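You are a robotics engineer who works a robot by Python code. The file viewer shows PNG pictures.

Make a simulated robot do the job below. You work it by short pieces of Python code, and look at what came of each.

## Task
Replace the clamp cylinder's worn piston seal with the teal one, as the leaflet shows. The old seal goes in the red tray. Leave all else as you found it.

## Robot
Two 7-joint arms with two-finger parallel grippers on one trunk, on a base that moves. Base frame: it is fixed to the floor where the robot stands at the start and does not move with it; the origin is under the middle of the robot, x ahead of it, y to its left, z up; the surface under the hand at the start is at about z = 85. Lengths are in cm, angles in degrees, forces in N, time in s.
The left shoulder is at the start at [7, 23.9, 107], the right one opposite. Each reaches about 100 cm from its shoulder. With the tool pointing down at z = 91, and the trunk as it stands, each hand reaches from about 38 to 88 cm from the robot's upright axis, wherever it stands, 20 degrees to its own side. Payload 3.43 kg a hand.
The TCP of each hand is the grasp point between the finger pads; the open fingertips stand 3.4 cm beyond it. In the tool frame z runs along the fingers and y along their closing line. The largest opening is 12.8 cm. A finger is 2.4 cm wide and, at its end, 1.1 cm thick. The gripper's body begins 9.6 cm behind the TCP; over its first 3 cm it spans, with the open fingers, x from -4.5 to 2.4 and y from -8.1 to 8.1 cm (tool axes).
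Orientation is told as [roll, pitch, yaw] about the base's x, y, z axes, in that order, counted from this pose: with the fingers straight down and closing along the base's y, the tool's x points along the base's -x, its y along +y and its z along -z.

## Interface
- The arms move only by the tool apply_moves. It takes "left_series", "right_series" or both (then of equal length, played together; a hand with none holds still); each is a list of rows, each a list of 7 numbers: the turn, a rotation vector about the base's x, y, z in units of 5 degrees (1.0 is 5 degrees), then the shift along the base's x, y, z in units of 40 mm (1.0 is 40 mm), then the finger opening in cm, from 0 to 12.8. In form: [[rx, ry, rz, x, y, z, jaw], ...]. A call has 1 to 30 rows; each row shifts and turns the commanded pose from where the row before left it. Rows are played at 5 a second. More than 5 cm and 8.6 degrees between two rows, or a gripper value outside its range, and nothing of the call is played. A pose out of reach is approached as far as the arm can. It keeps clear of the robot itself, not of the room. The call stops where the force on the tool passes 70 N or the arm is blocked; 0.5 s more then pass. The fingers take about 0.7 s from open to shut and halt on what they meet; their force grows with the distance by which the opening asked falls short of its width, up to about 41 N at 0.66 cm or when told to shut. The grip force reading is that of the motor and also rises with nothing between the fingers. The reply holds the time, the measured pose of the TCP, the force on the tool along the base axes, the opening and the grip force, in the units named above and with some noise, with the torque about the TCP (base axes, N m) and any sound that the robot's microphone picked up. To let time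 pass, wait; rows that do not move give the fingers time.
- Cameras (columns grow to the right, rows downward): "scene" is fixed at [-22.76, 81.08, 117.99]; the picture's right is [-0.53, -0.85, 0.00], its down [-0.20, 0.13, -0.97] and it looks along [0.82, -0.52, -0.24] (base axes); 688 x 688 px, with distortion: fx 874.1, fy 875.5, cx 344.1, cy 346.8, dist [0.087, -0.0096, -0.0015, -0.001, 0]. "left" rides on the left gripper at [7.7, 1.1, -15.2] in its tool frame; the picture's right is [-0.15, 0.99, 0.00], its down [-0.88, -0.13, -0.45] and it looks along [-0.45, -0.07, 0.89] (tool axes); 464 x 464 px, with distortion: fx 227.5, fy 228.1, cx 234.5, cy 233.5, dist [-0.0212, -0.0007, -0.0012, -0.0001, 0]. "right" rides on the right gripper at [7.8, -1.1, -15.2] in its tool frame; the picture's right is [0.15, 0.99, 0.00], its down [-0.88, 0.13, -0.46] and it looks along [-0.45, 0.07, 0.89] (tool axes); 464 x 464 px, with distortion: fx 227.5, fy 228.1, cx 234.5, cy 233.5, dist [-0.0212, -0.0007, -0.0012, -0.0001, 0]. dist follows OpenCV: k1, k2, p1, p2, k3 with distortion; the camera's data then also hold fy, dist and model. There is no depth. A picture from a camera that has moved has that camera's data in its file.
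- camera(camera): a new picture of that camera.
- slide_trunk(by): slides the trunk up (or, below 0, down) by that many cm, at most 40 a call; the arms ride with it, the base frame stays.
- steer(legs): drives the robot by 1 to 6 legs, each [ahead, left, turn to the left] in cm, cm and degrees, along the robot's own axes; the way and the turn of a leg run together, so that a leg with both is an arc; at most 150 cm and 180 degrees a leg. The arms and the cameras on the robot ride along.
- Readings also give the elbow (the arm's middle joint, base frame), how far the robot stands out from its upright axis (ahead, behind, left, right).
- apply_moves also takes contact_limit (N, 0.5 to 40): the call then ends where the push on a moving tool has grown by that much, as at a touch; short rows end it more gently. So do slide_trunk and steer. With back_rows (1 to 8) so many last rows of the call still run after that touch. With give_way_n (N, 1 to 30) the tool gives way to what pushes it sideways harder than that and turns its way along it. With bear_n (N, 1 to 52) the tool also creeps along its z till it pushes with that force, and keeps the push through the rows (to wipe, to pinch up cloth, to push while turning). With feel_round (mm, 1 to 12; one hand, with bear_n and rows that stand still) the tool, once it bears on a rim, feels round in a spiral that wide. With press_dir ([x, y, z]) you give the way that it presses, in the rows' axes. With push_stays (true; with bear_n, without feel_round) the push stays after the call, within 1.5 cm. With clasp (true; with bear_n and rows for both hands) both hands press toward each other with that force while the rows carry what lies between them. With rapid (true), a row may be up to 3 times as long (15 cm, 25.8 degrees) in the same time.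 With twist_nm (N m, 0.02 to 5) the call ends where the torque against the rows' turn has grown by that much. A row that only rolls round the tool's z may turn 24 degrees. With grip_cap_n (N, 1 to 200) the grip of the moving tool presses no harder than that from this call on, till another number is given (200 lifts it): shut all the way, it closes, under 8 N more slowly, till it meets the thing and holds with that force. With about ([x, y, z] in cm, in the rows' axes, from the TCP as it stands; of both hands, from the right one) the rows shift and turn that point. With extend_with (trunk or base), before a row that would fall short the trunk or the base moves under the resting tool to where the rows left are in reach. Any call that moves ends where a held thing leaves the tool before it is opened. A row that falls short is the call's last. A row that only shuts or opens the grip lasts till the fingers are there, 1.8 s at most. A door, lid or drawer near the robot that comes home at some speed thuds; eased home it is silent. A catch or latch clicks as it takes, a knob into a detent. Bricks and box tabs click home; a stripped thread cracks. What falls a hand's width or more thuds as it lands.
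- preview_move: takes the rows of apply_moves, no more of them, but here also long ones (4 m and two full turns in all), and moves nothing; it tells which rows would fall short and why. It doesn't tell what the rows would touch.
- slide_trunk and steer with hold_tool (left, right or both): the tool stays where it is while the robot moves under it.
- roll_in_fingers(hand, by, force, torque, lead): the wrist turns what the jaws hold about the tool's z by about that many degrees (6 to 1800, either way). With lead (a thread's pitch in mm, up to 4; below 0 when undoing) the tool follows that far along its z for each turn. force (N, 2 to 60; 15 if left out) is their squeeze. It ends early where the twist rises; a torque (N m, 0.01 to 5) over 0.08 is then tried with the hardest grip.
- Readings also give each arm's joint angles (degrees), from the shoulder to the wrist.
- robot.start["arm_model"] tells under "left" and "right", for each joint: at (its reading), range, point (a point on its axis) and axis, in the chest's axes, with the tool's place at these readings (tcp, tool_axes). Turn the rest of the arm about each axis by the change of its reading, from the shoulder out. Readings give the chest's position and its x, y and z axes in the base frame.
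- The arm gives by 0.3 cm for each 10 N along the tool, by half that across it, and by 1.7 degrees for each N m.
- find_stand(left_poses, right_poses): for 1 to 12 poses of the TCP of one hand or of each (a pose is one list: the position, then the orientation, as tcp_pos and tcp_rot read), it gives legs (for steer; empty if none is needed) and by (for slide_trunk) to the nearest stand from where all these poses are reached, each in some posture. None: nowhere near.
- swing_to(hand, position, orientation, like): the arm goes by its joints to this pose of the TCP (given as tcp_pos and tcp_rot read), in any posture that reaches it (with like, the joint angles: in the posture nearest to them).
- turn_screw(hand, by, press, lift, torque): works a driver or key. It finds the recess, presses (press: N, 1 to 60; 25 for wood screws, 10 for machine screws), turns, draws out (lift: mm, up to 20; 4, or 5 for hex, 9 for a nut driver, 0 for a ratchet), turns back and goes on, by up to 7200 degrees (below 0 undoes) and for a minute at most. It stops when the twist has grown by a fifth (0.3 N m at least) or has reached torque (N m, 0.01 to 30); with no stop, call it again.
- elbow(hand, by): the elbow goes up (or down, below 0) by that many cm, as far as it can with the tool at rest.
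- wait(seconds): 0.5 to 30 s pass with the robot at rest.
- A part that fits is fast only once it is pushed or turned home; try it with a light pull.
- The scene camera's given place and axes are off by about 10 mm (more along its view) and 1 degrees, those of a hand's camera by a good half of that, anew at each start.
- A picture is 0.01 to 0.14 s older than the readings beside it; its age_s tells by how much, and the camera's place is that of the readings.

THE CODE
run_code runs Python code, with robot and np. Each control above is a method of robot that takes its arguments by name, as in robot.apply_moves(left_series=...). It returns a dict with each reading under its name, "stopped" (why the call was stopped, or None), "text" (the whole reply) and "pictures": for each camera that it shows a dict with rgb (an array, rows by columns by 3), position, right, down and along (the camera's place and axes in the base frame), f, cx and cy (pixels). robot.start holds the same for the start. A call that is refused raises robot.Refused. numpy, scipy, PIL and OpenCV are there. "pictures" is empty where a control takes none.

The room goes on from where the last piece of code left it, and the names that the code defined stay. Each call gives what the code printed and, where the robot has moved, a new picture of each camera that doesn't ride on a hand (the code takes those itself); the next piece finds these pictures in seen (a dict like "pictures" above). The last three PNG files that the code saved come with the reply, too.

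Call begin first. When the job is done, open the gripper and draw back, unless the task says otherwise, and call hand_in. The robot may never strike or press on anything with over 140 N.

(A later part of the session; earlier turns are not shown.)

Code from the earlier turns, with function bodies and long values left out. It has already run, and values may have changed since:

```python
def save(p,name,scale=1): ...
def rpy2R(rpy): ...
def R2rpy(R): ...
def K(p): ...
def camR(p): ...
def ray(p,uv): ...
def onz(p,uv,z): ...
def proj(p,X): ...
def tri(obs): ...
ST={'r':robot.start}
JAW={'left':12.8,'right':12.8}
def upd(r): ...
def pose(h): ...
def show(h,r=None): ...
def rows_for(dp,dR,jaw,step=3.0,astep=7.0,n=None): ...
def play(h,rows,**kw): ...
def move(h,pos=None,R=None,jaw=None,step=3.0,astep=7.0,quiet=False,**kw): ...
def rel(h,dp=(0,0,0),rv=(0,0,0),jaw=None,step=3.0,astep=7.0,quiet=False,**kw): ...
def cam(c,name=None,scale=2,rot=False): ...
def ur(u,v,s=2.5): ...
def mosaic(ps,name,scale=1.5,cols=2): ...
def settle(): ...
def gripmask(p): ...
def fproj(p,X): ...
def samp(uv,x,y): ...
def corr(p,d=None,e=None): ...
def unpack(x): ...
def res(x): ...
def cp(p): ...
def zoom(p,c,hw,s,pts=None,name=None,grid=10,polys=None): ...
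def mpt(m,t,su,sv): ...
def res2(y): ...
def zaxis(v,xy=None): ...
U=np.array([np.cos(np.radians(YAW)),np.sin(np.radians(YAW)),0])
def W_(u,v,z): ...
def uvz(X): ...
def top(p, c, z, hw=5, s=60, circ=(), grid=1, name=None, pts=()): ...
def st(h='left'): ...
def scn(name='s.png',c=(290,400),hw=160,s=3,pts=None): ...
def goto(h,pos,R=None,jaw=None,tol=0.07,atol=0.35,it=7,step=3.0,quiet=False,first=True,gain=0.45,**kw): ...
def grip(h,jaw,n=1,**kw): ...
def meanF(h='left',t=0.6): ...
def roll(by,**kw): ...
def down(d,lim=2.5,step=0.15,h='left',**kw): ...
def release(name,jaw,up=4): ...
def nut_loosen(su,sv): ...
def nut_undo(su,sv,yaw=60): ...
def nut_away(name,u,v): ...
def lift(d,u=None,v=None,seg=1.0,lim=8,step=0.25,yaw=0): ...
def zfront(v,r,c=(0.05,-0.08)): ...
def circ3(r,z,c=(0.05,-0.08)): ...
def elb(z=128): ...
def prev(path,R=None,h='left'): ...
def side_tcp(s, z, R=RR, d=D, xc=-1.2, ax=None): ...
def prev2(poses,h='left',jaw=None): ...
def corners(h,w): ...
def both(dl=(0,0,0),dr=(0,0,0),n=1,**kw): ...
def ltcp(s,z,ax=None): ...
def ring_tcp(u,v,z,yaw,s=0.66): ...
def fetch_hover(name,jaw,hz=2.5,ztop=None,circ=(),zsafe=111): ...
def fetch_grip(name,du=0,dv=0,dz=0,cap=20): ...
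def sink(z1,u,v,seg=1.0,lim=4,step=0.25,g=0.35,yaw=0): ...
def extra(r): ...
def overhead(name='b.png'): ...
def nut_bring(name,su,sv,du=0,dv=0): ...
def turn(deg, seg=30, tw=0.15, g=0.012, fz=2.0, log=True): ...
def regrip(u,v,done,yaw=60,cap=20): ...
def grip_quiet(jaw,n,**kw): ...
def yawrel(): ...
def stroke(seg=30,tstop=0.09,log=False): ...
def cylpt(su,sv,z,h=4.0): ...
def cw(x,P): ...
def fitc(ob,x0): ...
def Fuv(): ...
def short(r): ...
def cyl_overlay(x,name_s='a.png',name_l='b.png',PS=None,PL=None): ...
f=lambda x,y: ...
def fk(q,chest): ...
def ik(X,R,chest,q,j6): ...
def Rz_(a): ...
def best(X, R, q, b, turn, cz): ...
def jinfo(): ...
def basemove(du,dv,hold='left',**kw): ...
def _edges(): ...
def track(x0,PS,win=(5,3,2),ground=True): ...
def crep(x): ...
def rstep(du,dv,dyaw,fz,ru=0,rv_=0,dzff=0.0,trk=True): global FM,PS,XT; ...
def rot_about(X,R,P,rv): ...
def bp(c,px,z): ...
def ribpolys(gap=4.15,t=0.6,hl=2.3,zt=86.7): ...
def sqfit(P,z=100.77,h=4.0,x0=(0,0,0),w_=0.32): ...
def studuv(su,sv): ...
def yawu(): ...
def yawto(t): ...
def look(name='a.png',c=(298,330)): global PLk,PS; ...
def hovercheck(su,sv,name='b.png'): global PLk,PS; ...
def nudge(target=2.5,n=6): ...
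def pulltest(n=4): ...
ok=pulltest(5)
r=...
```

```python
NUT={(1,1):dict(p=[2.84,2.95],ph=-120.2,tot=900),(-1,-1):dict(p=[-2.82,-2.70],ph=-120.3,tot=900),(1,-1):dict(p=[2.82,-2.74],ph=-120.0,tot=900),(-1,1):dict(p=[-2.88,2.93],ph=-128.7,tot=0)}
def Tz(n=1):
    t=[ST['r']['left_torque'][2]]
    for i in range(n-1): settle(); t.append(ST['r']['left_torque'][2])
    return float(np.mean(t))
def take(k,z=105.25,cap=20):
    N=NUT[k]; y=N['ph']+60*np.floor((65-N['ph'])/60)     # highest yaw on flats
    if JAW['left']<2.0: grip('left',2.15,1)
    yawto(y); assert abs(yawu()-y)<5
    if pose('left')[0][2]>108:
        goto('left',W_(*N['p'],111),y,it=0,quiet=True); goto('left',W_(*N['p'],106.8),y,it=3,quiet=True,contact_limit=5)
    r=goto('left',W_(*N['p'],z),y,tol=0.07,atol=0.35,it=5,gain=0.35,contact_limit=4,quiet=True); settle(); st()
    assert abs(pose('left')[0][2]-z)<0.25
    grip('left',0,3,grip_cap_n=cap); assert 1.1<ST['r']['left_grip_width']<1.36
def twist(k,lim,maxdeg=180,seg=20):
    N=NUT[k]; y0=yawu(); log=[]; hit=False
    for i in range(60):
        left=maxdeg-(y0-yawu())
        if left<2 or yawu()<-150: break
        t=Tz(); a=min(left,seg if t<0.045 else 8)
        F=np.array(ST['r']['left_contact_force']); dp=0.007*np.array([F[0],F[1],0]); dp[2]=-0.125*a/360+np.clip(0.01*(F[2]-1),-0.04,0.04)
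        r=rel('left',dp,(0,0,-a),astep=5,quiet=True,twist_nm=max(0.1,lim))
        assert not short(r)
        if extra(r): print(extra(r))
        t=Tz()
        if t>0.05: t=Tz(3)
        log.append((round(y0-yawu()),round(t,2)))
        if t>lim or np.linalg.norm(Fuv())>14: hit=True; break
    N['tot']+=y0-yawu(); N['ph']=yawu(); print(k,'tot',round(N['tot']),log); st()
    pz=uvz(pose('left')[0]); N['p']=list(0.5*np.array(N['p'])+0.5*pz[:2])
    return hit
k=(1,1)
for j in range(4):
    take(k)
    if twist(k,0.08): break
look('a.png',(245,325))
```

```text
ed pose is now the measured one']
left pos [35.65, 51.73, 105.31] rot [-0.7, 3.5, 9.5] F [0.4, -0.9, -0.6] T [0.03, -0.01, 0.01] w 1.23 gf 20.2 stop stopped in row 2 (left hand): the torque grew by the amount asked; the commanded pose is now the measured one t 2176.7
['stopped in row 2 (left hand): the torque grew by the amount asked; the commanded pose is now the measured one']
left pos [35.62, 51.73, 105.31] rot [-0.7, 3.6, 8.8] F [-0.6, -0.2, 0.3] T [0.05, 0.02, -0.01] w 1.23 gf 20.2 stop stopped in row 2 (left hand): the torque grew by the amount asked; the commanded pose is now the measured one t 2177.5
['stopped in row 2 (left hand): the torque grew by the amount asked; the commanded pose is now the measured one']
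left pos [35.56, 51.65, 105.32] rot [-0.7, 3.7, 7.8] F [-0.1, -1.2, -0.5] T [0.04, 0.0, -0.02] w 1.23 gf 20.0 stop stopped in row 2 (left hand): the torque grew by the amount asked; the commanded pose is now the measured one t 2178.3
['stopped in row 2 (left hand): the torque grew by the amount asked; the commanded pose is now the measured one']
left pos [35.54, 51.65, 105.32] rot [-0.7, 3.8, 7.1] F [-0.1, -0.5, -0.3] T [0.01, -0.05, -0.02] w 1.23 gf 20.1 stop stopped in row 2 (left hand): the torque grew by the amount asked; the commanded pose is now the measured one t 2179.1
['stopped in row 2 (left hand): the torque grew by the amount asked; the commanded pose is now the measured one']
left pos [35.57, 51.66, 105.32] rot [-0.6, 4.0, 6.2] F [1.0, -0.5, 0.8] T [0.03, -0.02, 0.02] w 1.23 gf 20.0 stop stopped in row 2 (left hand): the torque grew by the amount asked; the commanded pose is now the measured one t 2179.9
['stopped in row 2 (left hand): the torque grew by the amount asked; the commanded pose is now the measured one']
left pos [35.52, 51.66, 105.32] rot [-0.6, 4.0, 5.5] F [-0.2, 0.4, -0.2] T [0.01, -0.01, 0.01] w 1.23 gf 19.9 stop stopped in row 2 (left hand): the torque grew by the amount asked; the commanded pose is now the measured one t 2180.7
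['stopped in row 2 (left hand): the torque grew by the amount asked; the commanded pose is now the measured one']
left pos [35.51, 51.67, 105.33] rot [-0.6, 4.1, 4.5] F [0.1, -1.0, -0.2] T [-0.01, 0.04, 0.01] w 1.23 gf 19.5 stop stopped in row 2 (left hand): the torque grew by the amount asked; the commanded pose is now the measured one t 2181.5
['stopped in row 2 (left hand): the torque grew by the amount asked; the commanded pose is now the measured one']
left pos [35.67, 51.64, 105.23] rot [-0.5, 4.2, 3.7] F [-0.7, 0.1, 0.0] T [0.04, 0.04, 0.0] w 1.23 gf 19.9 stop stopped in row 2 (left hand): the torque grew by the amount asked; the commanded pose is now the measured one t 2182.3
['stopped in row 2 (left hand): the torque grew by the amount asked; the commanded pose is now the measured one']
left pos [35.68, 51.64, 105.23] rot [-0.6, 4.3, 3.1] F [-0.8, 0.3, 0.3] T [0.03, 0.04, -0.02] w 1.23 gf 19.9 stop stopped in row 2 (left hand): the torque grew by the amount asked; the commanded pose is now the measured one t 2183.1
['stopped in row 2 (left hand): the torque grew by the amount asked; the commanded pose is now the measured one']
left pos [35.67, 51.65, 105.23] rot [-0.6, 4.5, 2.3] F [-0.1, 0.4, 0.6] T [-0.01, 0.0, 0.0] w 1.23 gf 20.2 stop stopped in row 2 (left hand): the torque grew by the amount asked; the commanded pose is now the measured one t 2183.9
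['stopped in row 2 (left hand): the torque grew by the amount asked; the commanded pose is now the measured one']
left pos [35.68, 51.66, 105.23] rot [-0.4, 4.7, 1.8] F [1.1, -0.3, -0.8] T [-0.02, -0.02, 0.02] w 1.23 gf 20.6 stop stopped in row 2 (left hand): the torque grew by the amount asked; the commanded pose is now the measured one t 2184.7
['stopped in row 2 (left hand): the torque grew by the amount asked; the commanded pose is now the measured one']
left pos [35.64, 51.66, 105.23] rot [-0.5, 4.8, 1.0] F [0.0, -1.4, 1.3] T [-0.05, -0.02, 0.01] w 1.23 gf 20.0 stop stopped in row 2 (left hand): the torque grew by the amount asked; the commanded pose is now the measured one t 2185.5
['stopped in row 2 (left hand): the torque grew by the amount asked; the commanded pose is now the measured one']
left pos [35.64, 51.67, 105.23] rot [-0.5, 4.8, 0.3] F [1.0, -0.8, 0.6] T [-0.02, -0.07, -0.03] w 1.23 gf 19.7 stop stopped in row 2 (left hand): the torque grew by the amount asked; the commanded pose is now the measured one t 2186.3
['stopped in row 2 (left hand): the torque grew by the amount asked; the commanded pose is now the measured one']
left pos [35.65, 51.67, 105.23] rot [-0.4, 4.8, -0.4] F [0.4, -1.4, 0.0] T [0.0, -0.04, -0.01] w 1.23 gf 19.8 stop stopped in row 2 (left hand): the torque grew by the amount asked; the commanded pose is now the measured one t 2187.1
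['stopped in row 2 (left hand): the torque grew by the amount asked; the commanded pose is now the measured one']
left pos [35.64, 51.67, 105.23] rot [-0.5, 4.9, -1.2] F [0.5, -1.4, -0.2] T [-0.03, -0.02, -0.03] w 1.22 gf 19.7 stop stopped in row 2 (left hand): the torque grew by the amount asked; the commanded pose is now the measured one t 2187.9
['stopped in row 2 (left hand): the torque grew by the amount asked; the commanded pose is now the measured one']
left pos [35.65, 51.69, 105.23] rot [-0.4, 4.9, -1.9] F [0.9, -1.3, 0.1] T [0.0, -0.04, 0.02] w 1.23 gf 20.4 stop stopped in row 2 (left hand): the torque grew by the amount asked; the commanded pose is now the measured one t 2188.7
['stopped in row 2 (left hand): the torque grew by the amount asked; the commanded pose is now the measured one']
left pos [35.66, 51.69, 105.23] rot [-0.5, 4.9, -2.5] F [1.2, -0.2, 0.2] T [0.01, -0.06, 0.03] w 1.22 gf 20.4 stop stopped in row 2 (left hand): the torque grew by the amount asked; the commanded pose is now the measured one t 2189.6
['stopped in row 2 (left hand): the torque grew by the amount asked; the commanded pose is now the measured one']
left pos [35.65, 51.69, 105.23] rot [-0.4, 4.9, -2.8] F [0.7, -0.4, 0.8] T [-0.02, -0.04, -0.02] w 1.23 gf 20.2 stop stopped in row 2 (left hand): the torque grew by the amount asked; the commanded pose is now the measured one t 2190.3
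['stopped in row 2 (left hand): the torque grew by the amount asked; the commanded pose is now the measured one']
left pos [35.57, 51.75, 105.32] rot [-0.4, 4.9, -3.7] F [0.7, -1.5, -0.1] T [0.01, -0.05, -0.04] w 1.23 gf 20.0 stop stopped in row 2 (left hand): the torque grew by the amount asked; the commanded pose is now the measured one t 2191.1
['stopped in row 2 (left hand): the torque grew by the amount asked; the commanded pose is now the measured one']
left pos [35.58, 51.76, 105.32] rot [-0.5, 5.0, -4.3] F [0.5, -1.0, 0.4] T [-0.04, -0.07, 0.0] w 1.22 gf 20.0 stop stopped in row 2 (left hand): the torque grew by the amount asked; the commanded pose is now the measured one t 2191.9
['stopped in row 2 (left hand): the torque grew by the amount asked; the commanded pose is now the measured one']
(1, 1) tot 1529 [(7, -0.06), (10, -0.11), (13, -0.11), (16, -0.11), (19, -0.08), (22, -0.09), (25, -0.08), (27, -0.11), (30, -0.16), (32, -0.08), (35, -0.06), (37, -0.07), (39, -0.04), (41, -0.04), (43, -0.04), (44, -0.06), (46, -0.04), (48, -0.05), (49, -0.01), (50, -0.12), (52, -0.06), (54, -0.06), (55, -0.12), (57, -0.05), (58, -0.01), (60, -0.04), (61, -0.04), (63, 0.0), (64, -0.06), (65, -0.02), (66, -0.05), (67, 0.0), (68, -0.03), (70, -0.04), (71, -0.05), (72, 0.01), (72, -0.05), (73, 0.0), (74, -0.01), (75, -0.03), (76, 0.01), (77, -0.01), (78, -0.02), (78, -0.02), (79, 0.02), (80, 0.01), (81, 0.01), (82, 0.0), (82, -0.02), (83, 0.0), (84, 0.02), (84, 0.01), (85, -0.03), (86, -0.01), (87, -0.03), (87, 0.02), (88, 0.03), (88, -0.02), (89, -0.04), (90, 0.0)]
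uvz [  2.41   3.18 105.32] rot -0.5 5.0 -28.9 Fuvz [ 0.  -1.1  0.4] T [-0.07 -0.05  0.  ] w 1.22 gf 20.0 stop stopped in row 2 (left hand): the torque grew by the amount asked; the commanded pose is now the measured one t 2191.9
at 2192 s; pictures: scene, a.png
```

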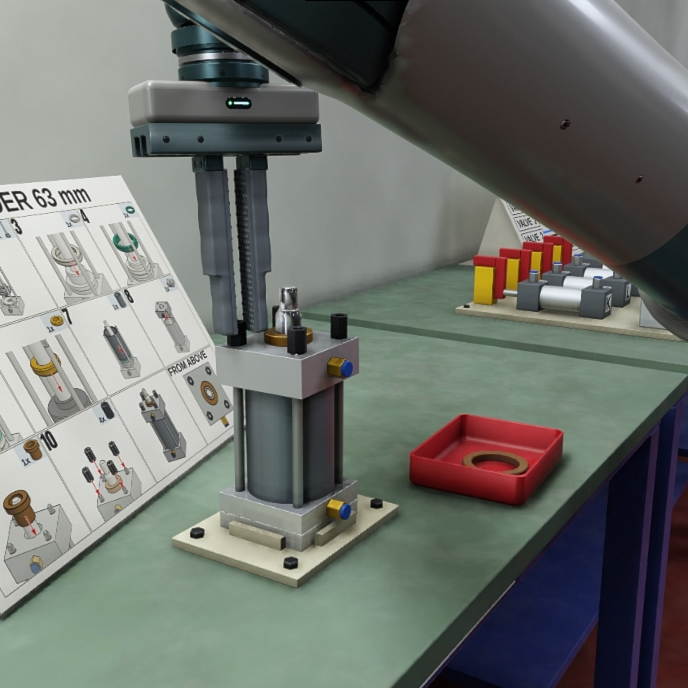

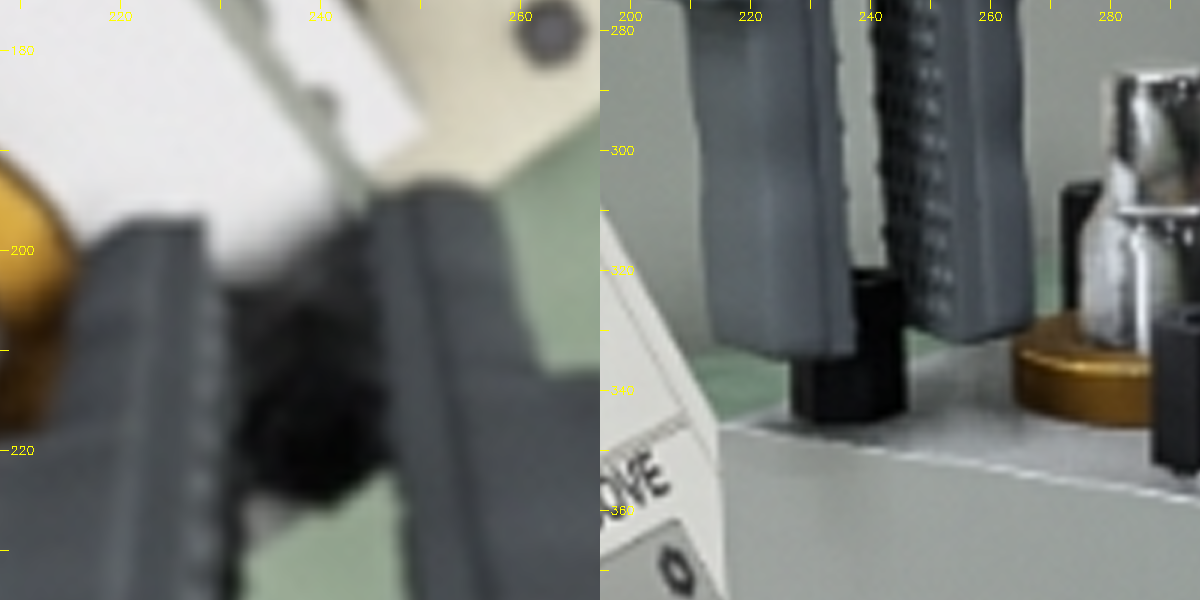

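```python
grip('left',2.3,2)
k=(1,1); NUT[k]['p']=[2.82,2.95]; NUT[k]['ph']=-29.0
goto('left',W_(2.82,2.95,105.3),-29,tol=0.07,atol=0.35,it=6,gain=0.35,contact_limit=4); settle()
look('a.png',(245,325))
grip('left',0,3,grip_cap_n=20)
def probe(steps,a=1.5,lim=0.3):
    y0=yawu(); log=[]
    for i in range(steps):
        F=np.array(ST['r']['left_contact_force'])
        r=rel('left',0.005*np.array([F[0],F[1],0]),(0,0,-a),quiet=True)
        if extra(r): print(extra(r))
        if r['stopped'] or short(r): print('STOP'); break
        t=Tz(3); log.append((round((i+1)*a,1),round(y0-yawu(),1),round(t,2),ST['r']['left_grip_width']))
        if t>lim or np.linalg.norm(Fuv())>12: break
    print(log); st(); return log
lg=probe(7,1.5,0.3)
```

```text
uvz [  2.4    3.22 105.31] rot -0.6 5.0 -28.6 Fuvz [-0.2 -0.1  0. ] T [ 0.01 -0.04 -0.02] w 2.34 gf 0.0 stop None t 2192.7
it 6 uvz [  2.79   2.92 105.24] rot 0.3 0.2 -28.9 Fuvz [ 0.2 -0.2 -0.2] T [0.03 0.01 0.  ] w 2.34 gf 0.1 stop None t 2197.1
uvz [  2.77   2.99 105.29] rot 0.0 0.2 -28.7 Fuvz [ 0.2 -0.8  0.2] T [-0.01 -0.04  0.07] w 1.29 gf 20.0 stop None t 2199.0
[(1.5, np.float64(1.4), 0.11, 1.3), (3.0, np.float64(3.3), 0.12, 1.3), (4.5, np.float64(4.4), 0.13, 1.25), (6.0, np.float64(6.0), 0.12, 1.25), (7.5, np.float64(7.8), 0.12, 1.25), (9.0, np.float64(9.1), 0.13, 1.26), (10.5, np.float64(10.5), 0.13, 1.25)]
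uvz [  2.75   3.   105.29] rot 0.2 -0.3 -39.2 Fuvz [ 1.2 -1.8  0.2] T [-0.04  0.02  0.11] w 1.25 gf 20.5 stop None t 2210.3
at 2210 s; pictures: scene, a.png
```

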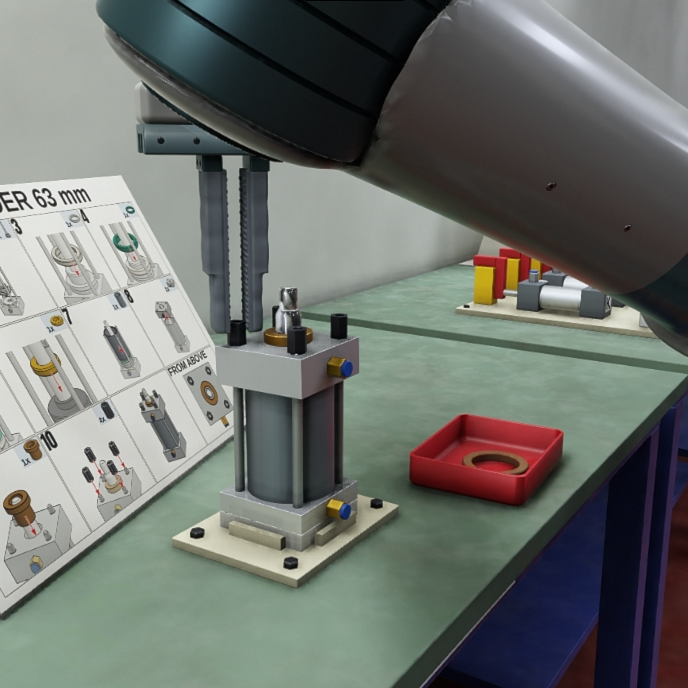

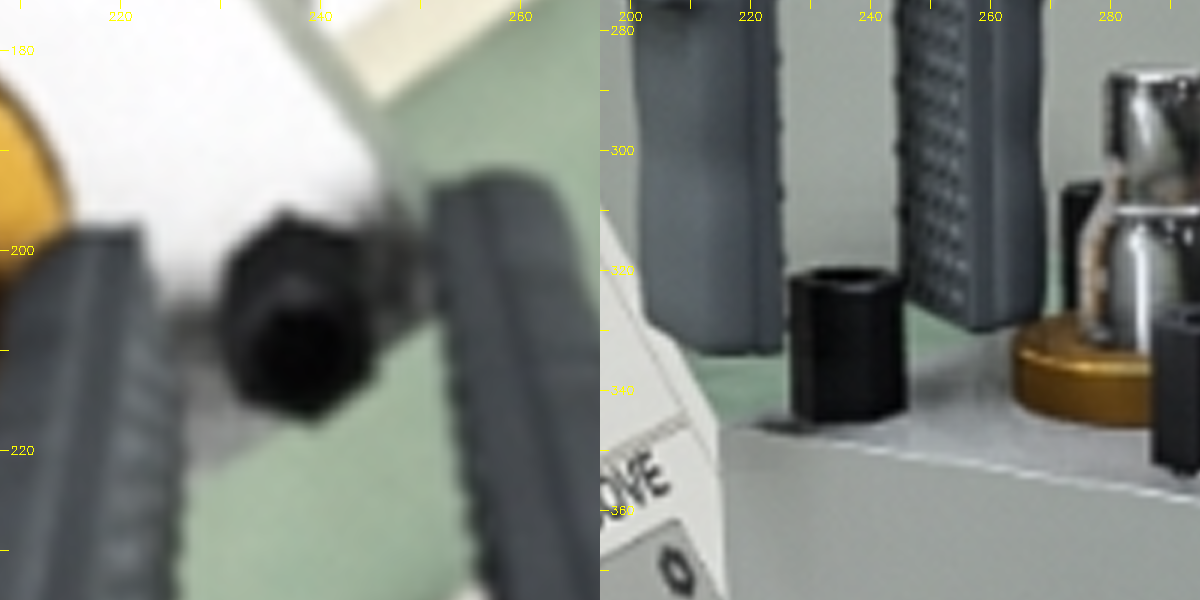

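```python
NUT[(1,1)]['ph']=-39.2; NUT[(1,1)]['tot']+=10
def twist(k,lim,maxdeg=180,seg=20,fine=10):
    N=NUT[k]; y0=yawu(); log=[]; hit=False; t=Tz()
    for i in range(24):
        left=maxdeg-(y0-yawu())
        if left<2 or yawu()<-150: break
        a=min(left,seg if t<0.06 else fine)
        F=np.array(ST['r']['left_contact_force']); dp=0.006*np.array([F[0],F[1],0]); dp[2]=-0.125*a/360+np.clip(0.01*(F[2]-1),-0.04,0.04)
        r=rel('left',dp,(0,0,-a),astep=5,quiet=True,twist_nm=0.25)
        if extra(r): print(extra(r))
        if r['stopped'] or short(r): hit=True; print('ENDED'); break
        t=Tz()
        if t>0.05: t=Tz(3)
        log.append((round(y0-yawu()),round(t,2),ST['r']['left_grip_width']))
        if t>lim or np.linalg.norm(Fuv())>12 or ST['r']['left_grip_width']>1.36: hit=True; break
    N['tot']+=y0-yawu(); N['ph']=yawu(); print(k,'tot',round(N['tot']),' '.join('%d:%.2f(%.2f)'%l for l in log)); st()
    pz=uvz(pose('left')[0]); N['p']=list(0.5*np.array(N['p'])+0.5*pz[:2])
    return hit
def leave():
    grip('left',2.2,2)
    r=rel('left',(0,0,111-pose('left')[0][2]),step=0.8,quiet=True,contact_limit=5); assert not r['stopped'] and pose('left')[0][2]>110
leave()
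k=(-1,-1)
for j in range(4):
    take(k)
    if twist(k,0.09): break
look('a.png',(335,325))
```

```text
uvz [  2.75   3.03 105.3 ] rot 0.1 -0.2 -39.7 Fuvz [ 0.7 -0.3 -0.3] T [ 0.   -0.01  0.01] w 2.17 gf 0.2 stop None t 2211.0
uvz [ -2.83  -2.71 105.29] rot 0.0 -0.2 59.4 Fuvz [-0.4 -0.2 -0.2] T [-0.03 -0.03  0.05] w 2.17 gf 0.0 stop None t 2226.6
uvz [ -2.88  -2.77 105.38] rot 0.0 -0.1 59.4 Fuvz [ 1.8  0.2 -0.6] T [-0.02 -0.02 -0.02] w 1.24 gf 14.6 stop None t 2228.3
(-1, -1) tot 1080 20:0.01(1.23) 40:-0.03(1.23) 60:0.02(1.23) 80:0.00(1.23) 100:0.03(1.23) 120:0.00(1.23) 140:0.01(1.23) 160:0.03(1.23) 180:0.03(1.23)
uvz [ -2.77  -2.71 105.39] rot -0.3 -0.2 -120.5 Fuvz [-2.4  2.6  0.1] T [-0.04  0.02  0.03] w 1.23 gf 20.1 stop None t 2240.3
uvz [ -2.82  -2.88 105.33] rot -0.1 0.2 -120.5 Fuvz [-0.1 -0.  -0.3] T [ 0.02  0.01 -0.01] w 2.16 gf 0.1 stop None t 2240.8
uvz [ -2.81  -2.7  105.2 ] rot -0.1 0.2 59.5 Fuvz [ 0.2  0.2 -0.3] T [ 0.03 -0.   -0.02] w 2.16 gf 0.2 stop None t 2248.4
uvz [ -2.86  -2.7  105.15] rot 0.0 0.0 59.5 Fuvz [-2.5  2.6 -0.6] T [ 0.07  0.07 -0.06] w 1.24 gf 14.3 stop None t 2250.1
(-1, -1) tot 1260 20:-0.02(1.23) 40:0.01(1.23) 60:0.02(1.23) 80:0.05(1.23) 100:0.01(1.23) 120:0.04(1.23) 140:0.04(1.23) 160:0.02(1.23) 180:0.05(1.23)
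uvz [ -2.74  -2.88 105.12] rot -0.3 -0.2 -120.2 Fuvz [-1.9 -1.9  2.8] T [-0.03 -0.04  0.05] w 1.23 gf 19.5 stop None t 2261.8
uvz [ -2.71  -2.74 105.  ] rot -0.3 0.2 -120.2 Fuvz [0.2 0.5 0.4] T [ 0.02 -0.01 -0.01] w 2.15 gf 0.1 stop None t 2262.4
uvz [ -2.76  -2.88 105.29] rot -0.1 0.4 59.9 Fuvz [-0.4  1.1 -0.1] T [0.02 0.02 0.  ] w 2.15 gf 0.0 stop None t 2272.4
uvz [ -2.81  -2.73 105.27] rot 0.1 0.3 59.9 Fuvz [-2.6  1.   0.4] T [-0.01  0.07 -0.02] w 1.23 gf 19.8 stop None t 2273.6
(-1, -1) tot 1430 20:0.05(1.23) 40:0.06(1.23) 50:0.03(1.23) 70:0.06(1.23) 90:0.04(1.23) 110:0.06(1.23) 120:0.06(1.23) 130:0.06(1.23) 140:0.06(1.23) 150:0.07(1.23) 160:0.09(1.23) 170:0.12(1.23)
uvz [ -2.82  -2.66 105.29] rot 0.0 0.1 -110.1 Fuvz [1.4 0.2 3.1] T [-0.04 -0.06  0.11] w 1.23 gf 19.9 stop None t 2296.7
at 2297 s; pictures: scene, a.png
```

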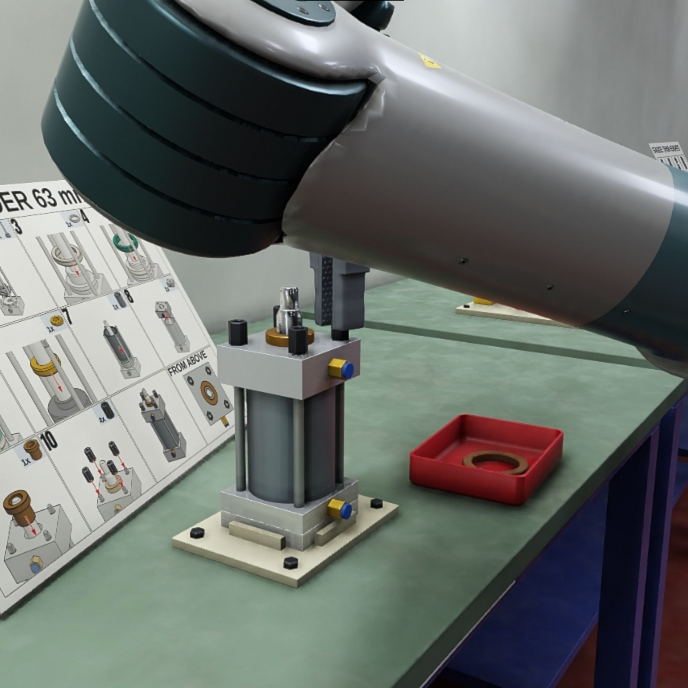

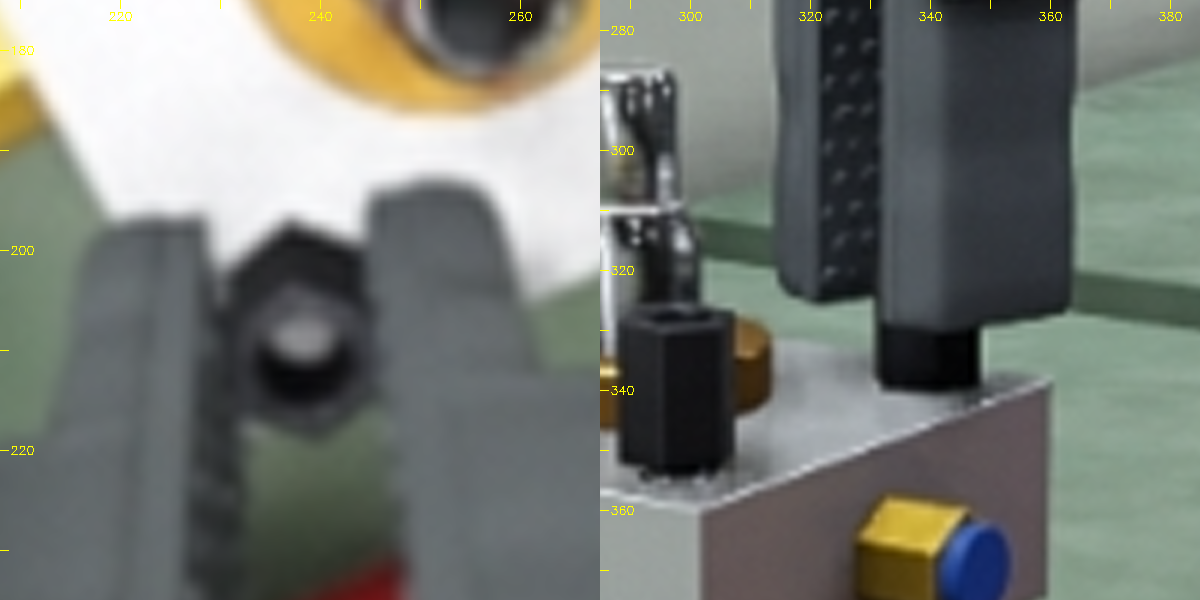

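```python
lg=probe(10,3.0,0.2); NUT[k]['tot']+=lg[-1][1]; NUT[k]['ph']=yawu(); jinfo()
look('a.png',(335,325))
```

```text
[(3.0, np.float64(3.0), 0.1, 1.23), (6.0, np.float64(6.1), 0.1, 1.24), (9.0, np.float64(9.0), 0.11, 1.24), (12.0, np.float64(12.1), 0.14, 1.24), (15.0, np.float64(14.9), 0.14, 1.27), (18.0, np.float64(18.1), 0.1, 1.28), (21.0, np.float64(21.1), 0.11, 1.29), (24.0, np.float64(24.2), 0.08, 1.34), (27.0, np.float64(27.3), 0.09, 1.33), (30.0, np.float64(30.3), 0.09, 1.34)]
uvz [ -2.79  -2.83 105.22] rot 0.1 0.2 -140.4 Fuvz [ 2.9 -0.1  0. ] T [ 0.01 -0.05  0.1 ] w 1.34 gf 21.8 stop None t 2313.2
q [3.3, 103.1, 32.0, 129.4, 123.6, -107.0, -67.9] elb [9.91, 65.73, 117.33] base [0.87, 0.72, 0.2] chest [0.98, 0.49, 105.78]
at 2313 s; pictures: scene, a.png
```

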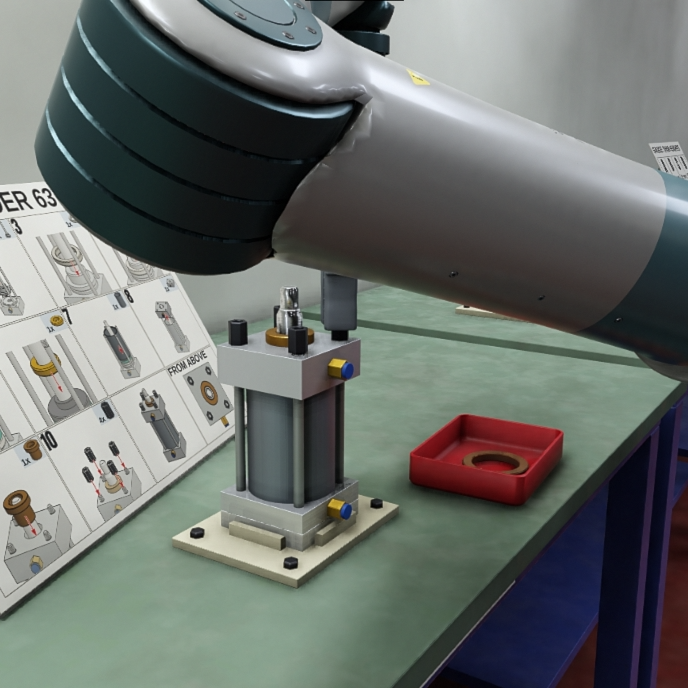

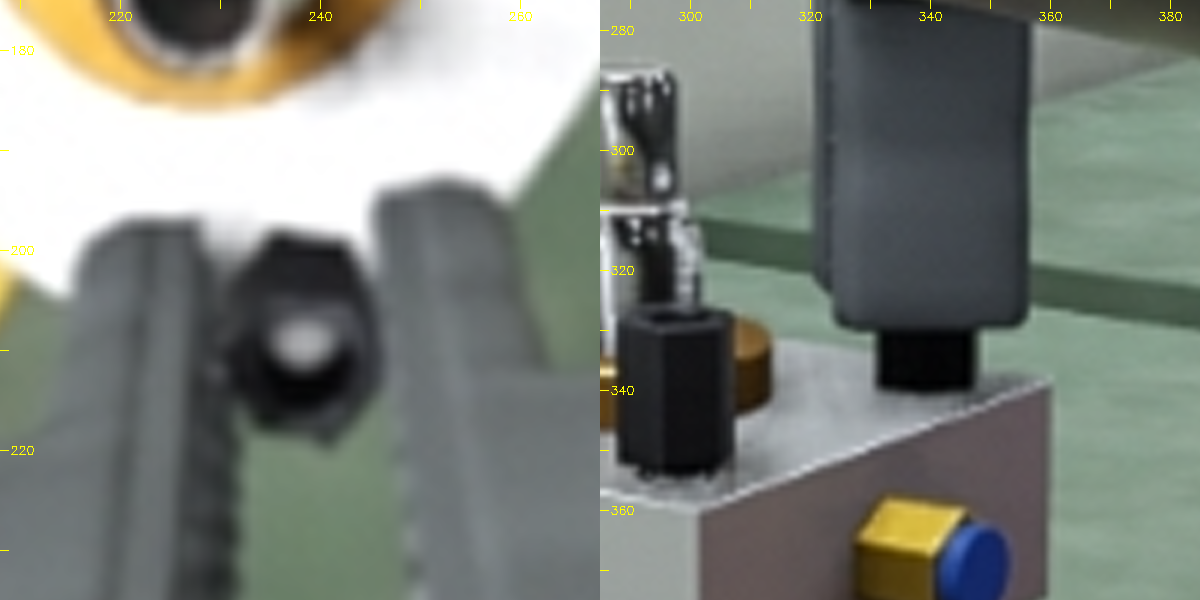

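```python
NUT[(-1,-1)]['ph']=-121.5; NUT[(-1,-1)]['tot']=1441
leave()
k=(1,-1)
for j in range(4):
    take(k)
    if twist(k,0.085): break
look('a.png',(282,315))
```

```text
uvz [ -2.81  -2.8  105.23] rot 0.0 0.1 -140.4 Fuvz [ 0.5 -0.1  0. ] T [0. 0. 0.] w 2.14 gf 0.0 stop None t 2314.0
uvz [  2.87  -2.73 105.23] rot 0.0 0.2 60.2 Fuvz [ 0.4 -0.1 -0.1] T [ 0.   -0.02 -0.02] w 2.14 gf 0.0 stop None t 2332.1
uvz [  2.85  -2.76 105.23] rot 0.3 0.1 60.2 Fuvz [-2.5  1.5  0.2] T [ 0.05  0.06 -0.01] w 1.24 gf 19.3 stop None t 2333.2
(1, -1) tot 1080 20:0.02(1.24) 40:0.00(1.24) 60:-0.03(1.24) 80:0.00(1.24) 100:0.00(1.24) 120:0.04(1.24) 140:0.01(1.24) 160:0.01(1.24) 180:0.02(1.24)
uvz [  2.85  -2.81 105.09] rot -0.3 -0.4 -119.6 Fuvz [-2.5 -1.4  0.4] T [-0.09  0.15  0.02] w 1.24 gf 19.9 stop None t 2345.4
uvz [  2.89  -2.89 105.25] rot -0.2 0.0 -119.6 Fuvz [ 0.  -0.4 -0.3] T [-0.02  0.01  0.03] w 2.14 gf 0.0 stop None t 2346.0
uvz [  2.86  -2.82 105.23] rot 0.0 0.1 60.1 Fuvz [-0.4  0.1  0.7] T [-0.02  0.01  0.01] w 2.14 gf 0.1 stop None t 2354.9
uvz [  2.78  -2.78 105.24] rot 0.2 -0.2 60.2 Fuvz [-3.   0.7 -0.3] T [0.1  0.05 0.04] w 1.26 gf 20.3 stop None t 2356.6
(1, -1) tot 1260 20:0.01(1.26) 40:0.03(1.26) 60:0.03(1.26) 80:0.03(1.26) 100:0.02(1.26) 120:0.01(1.26) 140:0.00(1.26) 160:0.03(1.26) 180:0.01(1.26)
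uvz [  2.89  -2.79 105.28] rot -0.2 -0.3 -119.6 Fuvz [-0.8 -1.1 -0.8] T [-0.03 -0.02  0.01] w 1.26 gf 20.3 stop None t 2368.9
uvz [  2.92  -2.8  105.29] rot -0.3 -0.3 -119.6 Fuvz [ 0.3 -0.3 -0.5] T [-0.01  0.04 -0.02] w 2.14 gf 0.0 stop None t 2370.2
uvz [  2.85  -2.72 105.23] rot -0.1 -0.1 60.5 Fuvz [-0.6  0.5 -0.4] T [-0.04 -0.    0.02] w 2.14 gf 0.0 stop None t 2379.4
uvz [  2.85  -2.72 105.24] rot -0.1 -0.1 60.5 Fuvz [ 0.1 -0.   0.2] T [-0.02 -0.02 -0.03] w 1.24 gf 19.4 stop None t 2380.6
(1, -1) tot 1439 20:0.01(1.24) 40:0.01(1.24) 60:0.04(1.24) 80:0.04(1.24) 100:0.01(1.24) 120:0.01(1.24) 140:0.03(1.24) 160:0.03(1.24) 180:0.05(1.24)
uvz [  2.73  -2.85 105.16] rot -0.3 -0.3 -119.2 Fuvz [-1.2 -2.6  0.7] T [-0.1   0.12  0.04] w 1.24 gf 19.0 stop None t 2394.3
uvz [  2.85  -2.73 105.25] rot -0.1 0.0 -119.3 Fuvz [ 0.5 -1.2  0.8] T [-0.03 -0.04  0.01] w 2.12 gf 0.0 stop None t 2395.1
uvz [  2.84  -2.85 105.29] rot -0.3 0.1 60.9 Fuvz [ 0.3  0.5 -0.8] T [-0.02 -0.01 -0.01] w 2.12 gf 0.1 stop None t 2405.8
uvz [  2.75  -2.84 105.2 ] rot -0.1 0.1 60.9 Fuvz [-1.2  2.5  0.1] T [-0.03 -0.03  0.  ] w 1.22 gf 19.1 stop None t 2406.9
(1, -1) tot 1469 20:0.07(1.22) 30:0.10(1.23)
uvz [  2.75  -2.84 105.19] rot -0.1 0.3 30.8 Fuvz [-1.2  2.4 -0.2] T [0.07 0.06 0.07] w 1.23 gf 19.4 stop None t 2411.1
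at 2411 s; pictures: scene, a.png
```

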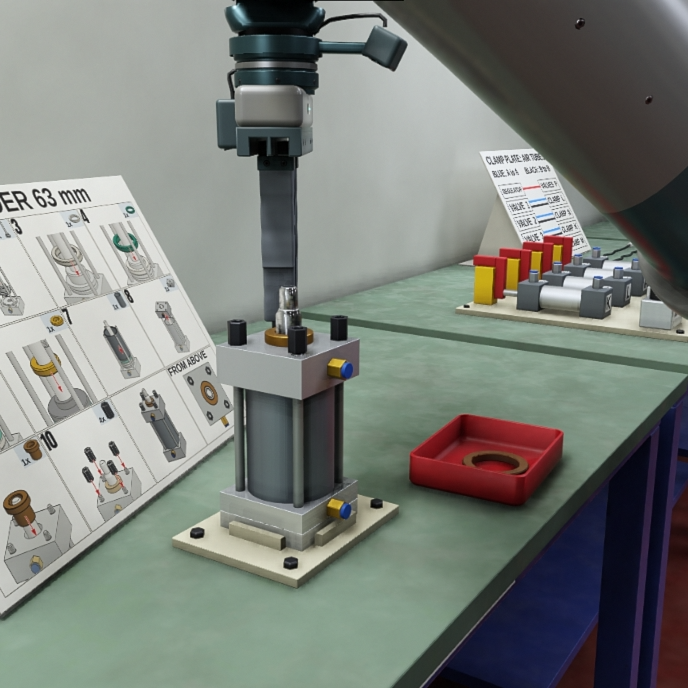

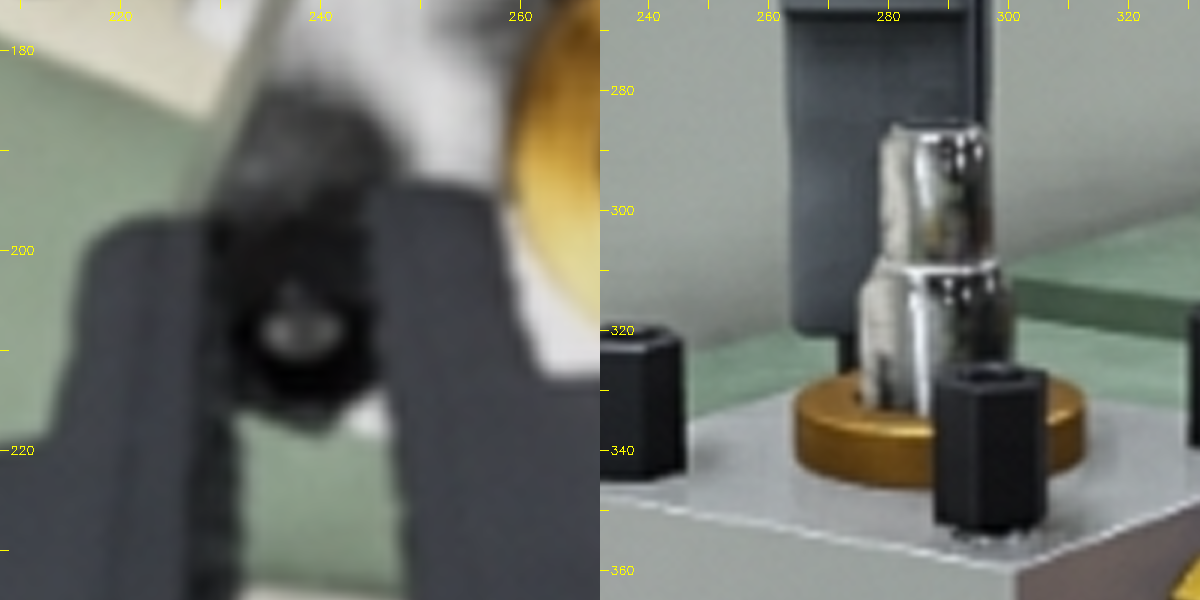

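```python
leave()
k=(-1,1)
for j in range(4):
    take(k)
    if twist(k,0.085): break
look('a.png',(298,330))
```

```text
uvz [  2.77  -2.9  105.21] rot -0.3 0.2 30.9 Fuvz [-0.2 -0.8  0.2] T [-0.    0.02  0.  ] w 2.28 gf 0.0 stop None t 2411.9
uvz [ -2.92   2.94 105.24] rot 0.1 -0.1 51.5 Fuvz [ 0.2 -1.  -0.4] T [-0.01 -0.04  0.  ] w 2.28 gf 0.1 stop None t 2422.7
uvz [ -2.79   2.89 105.14] rot 0.1 0.0 51.2 Fuvz [ 1.7 -1.   0. ] T [-0.01 -0.06 -0.01] w 1.22 gf 20.1 stop None t 2423.9
(-1, 1) tot 180 20:-0.01(1.22) 40:-0.01(1.22) 60:0.00(1.22) 80:-0.01(1.22) 100:-0.02(1.22) 120:-0.02(1.22) 140:-0.01(1.22) 160:0.01(1.22) 180:-0.02(1.22)
uvz [ -2.86   3.02 105.26] rot -0.3 0.0 -128.7 Fuvz [-1.1 -0.8  0. ] T [-0.02 -0.04 -0.02] w 1.22 gf 20.2 stop None t 2435.9
uvz [ -2.87   3.06 105.27] rot -0.4 0.0 -128.8 Fuvz [0.2 0.4 0. ] T [ 0.   -0.02 -0.01] w 2.14 gf 0.1 stop None t 2436.4
uvz [ -2.66   2.84 105.17] rot -0.1 -0.1 51.1 Fuvz [-0.2 -0.2  0. ] T [-0.01 -0.02  0.01] w 2.14 gf 0.0 stop None t 2447.6
uvz [ -2.67   2.84 105.18] rot 0.0 0.0 51.1 Fuvz [ 1.3 -0.2 -0.4] T [-0.01 -0.03 -0.01] w 1.23 gf 13.9 stop None t 2449.2
(-1, 1) tot 360 20:0.00(1.22) 40:-0.02(1.22) 60:0.03(1.22) 80:-0.01(1.22) 100:-0.01(1.22) 120:0.00(1.22) 140:0.01(1.22) 160:0.01(1.22) 180:0.01(1.22)
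uvz [ -2.86   2.88 105.09] rot -0.1 0.1 -128.7 Fuvz [ 1.4 -1.3  2.9] T [ 0.01 -0.06  0.01] w 1.22 gf 20.4 stop None t 2462.0
uvz [ -2.85   3.01 105.09] rot -0.1 0.1 -128.8 Fuvz [-0.6  0.1  0.4] T [ 0.03  0.01 -0.03] w 2.16 gf 0.0 stop None t 2462.6
uvz [ -2.93   2.88 105.23] rot 0.1 -0.2 51.3 Fuvz [-0.2 -0.8 -0.6] T [ 0.03 -0.   -0.04] w 2.16 gf 0.1 stop None t 2474.1
uvz [ -2.88   2.91 105.36] rot -0.1 -0.2 51.3 Fuvz [ 1.  -0.3  0.5] T [-0.02 -0.04  0.  ] w 1.26 gf 14.4 stop None t 2475.8
(-1, 1) tot 540 20:0.03(1.25) 40:-0.01(1.25) 60:-0.01(1.25) 80:0.02(1.25) 100:0.01(1.25) 120:-0.00(1.25) 140:0.05(1.25) 160:0.07(1.25) 170:0.06(1.25) 180:0.10(1.25)
uvz [ -2.86   2.9  105.18] rot 0.1 0.1 -128.7 Fuvz [1.5 3.3 0.7] T [ 0.03 -0.06  0.05] w 1.25 gf 20.9 stop None t 2493.2
at 2493 s; pictures: scene, a.png
```

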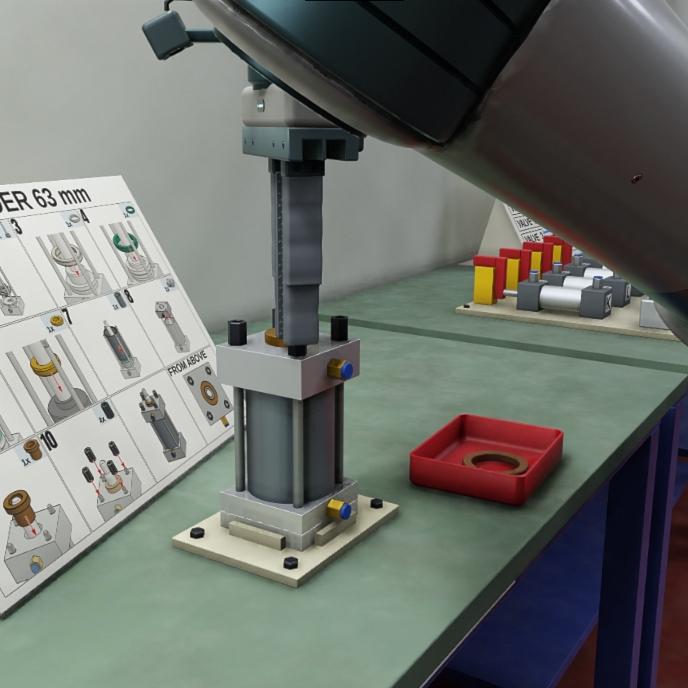

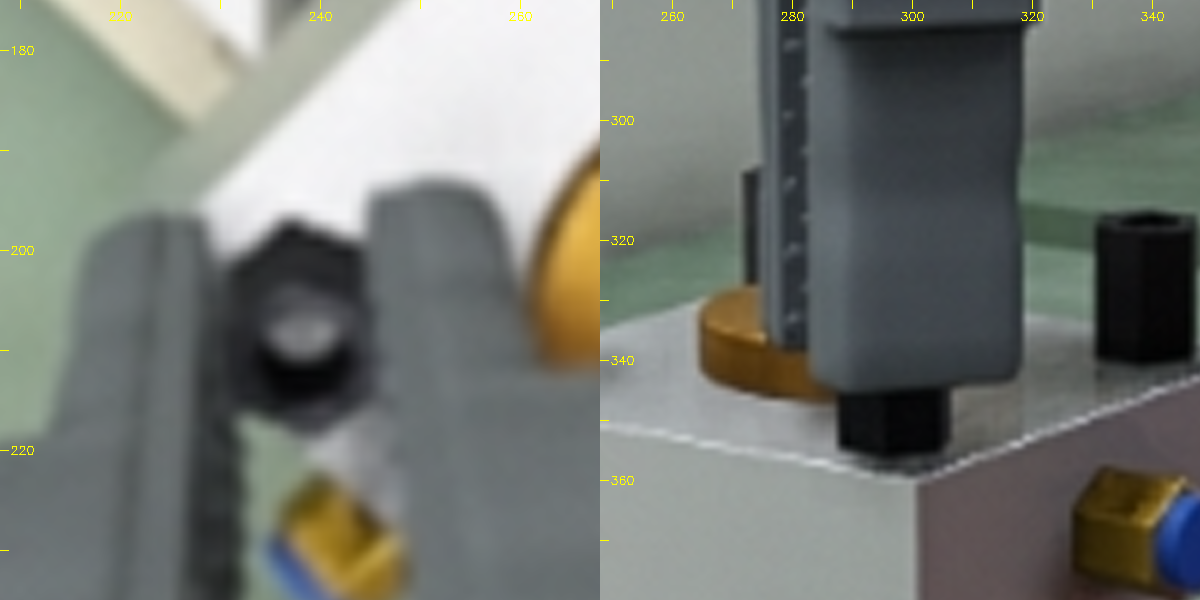

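```python
def final(k,lim=0.22,a=3.0,steps=25):
    take(k,z=105.2,cap=200); settle()
    y0=yawu(); w0=ST['r']['left_grip_width']; log=[]; print('w0',w0,'T0',round(Tz(2),2))
    for i in range(steps):
        F=np.array(ST['r']['left_contact_force'])
        r=rel('left',0.005*np.array([F[0],F[1],F[2]]),(0,0,-a),quiet=True)
        if extra(r): print(extra(r))
        if r['stopped'] or short(r): print('STOP'); break
        t=Tz(3); w=ST['r']['left_grip_width']; w0=min(w0,w); log.append((round(y0-yawu()),t,w))
        if t>lim or w>w0+0.06 or np.linalg.norm(Fuv())>12: break
    print(k,' '.join('%d:%.2f(%.2f)'%l for l in log)); st()
    NUT[k]['ph']=yawu(); NUT[k]['tot']+=y0-yawu()
final((-1,1))
look('a.png',(298,330))
```

```text
uvz [ -2.72   2.73 105.27] rot -0.1 -0.1 -128.9 Fuvz [0.2 0.7 0.5] T [ 0.04  0.01 -0.04] w 2.14 gf 0.1 stop None t 2493.9
uvz [ -2.79   2.91 105.28] rot 0.1 0.1 51.0 Fuvz [-0.3 -0.3  0. ] T [-0.   -0.01  0.  ] w 2.14 gf 0.1 stop None t 2504.0
uvz [ -2.77   2.88 105.28] rot 0.1 0.0 51.6 Fuvz [0.  0.1 0.4] T [-0.02  0.05  0.05] w 1.2 gf 41.1 stop None t 2505.0
w0 1.2 T0 0.06
(-1, 1) 3:0.06(1.20) 6:0.06(1.20) 9:0.08(1.20) 12:0.08(1.20) 15:0.10(1.20) 18:0.08(1.20) 22:0.10(1.20) 24:0.11(1.20) 27:0.09(1.20) 31:0.10(1.20) 33:0.16(1.20) 36:0.14(1.20) 39:0.13(1.20) 42:0.12(1.20) 45:0.11(1.20) 48:0.15(1.20) 51:0.13(1.20) 54:0.15(1.20) 57:0.13(1.20) 60:0.17(1.20) 63:0.15(1.21) 66:0.16(1.21) 69:0.15(1.21) 72:0.17(1.21) 75:0.17(1.21)
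uvz [ -2.78   3.05 105.26] rot 0.1 -0.1 -23.4 Fuvz [-0.2 -0.8 -0.5] T [ 0.02 -0.03  0.09] w 1.21 gf 40.9 stop None t 2547.8
at 2548 s; pictures: scene, a.png
```

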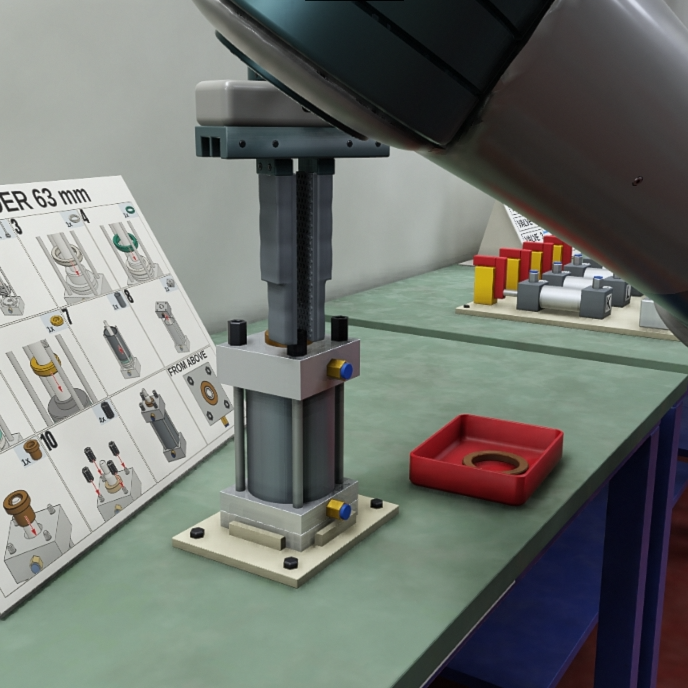

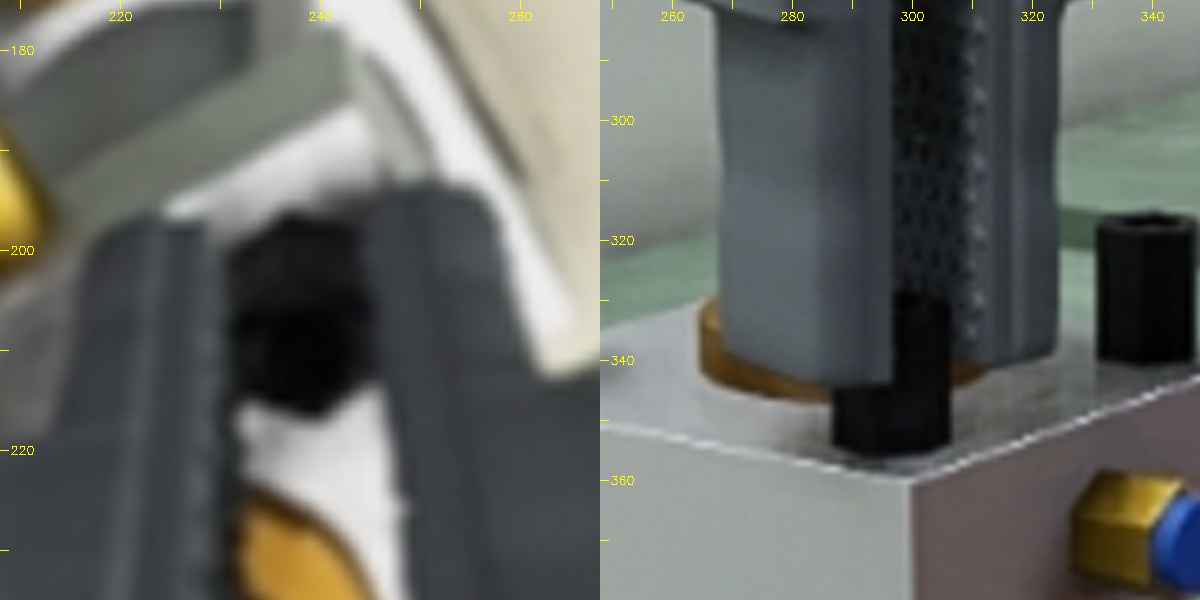

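```python
def more(k,lim=0.21,a=4.0,steps=15):
    y0=yawu(); w0=ST['r']['left_grip_width']; log=[]
    for i in range(steps):
        if yawu()<-140: break
        F=np.array(ST['r']['left_contact_force'])
        r=rel('left',0.005*F,(0,0,-a),quiet=True)
        if extra(r): print(extra(r))
        if r['stopped'] or short(r): print('STOP'); break
        t=Tz(4); w=ST['r']['left_grip_width']; w0=min(w0,w); log.append((round(y0-yawu()),t,w))
        if (len(log)>1 and (t+log[-2][1])/2>lim) or t>lim+0.04 or w>w0+0.06 or np.linalg.norm(Fuv())>12: break
    print(k,' '.join('%d:%.2f(%.2f)'%l for l in log)); st()
    NUT[k]['ph']=yawu(); NUT[k]['tot']+=y0-yawu()
more((-1,1))
look('a.png',(298,330))
```

```text
(-1, 1) 4:0.16(1.21) 8:0.20(1.21) 12:0.19(1.24) 16:0.18(1.21) 20:0.18(1.21) 24:0.18(1.27) 28:0.16(1.30)
uvz [ -2.78   2.99 105.24] rot 0.0 -0.1 -51.5 Fuvz [ 2.5  0.9 -0.3] T [ 0.02 -0.06  0.14] w 1.3 gf 41.1 stop None t 2563.0
at 2563 s; pictures: scene, a.png
```

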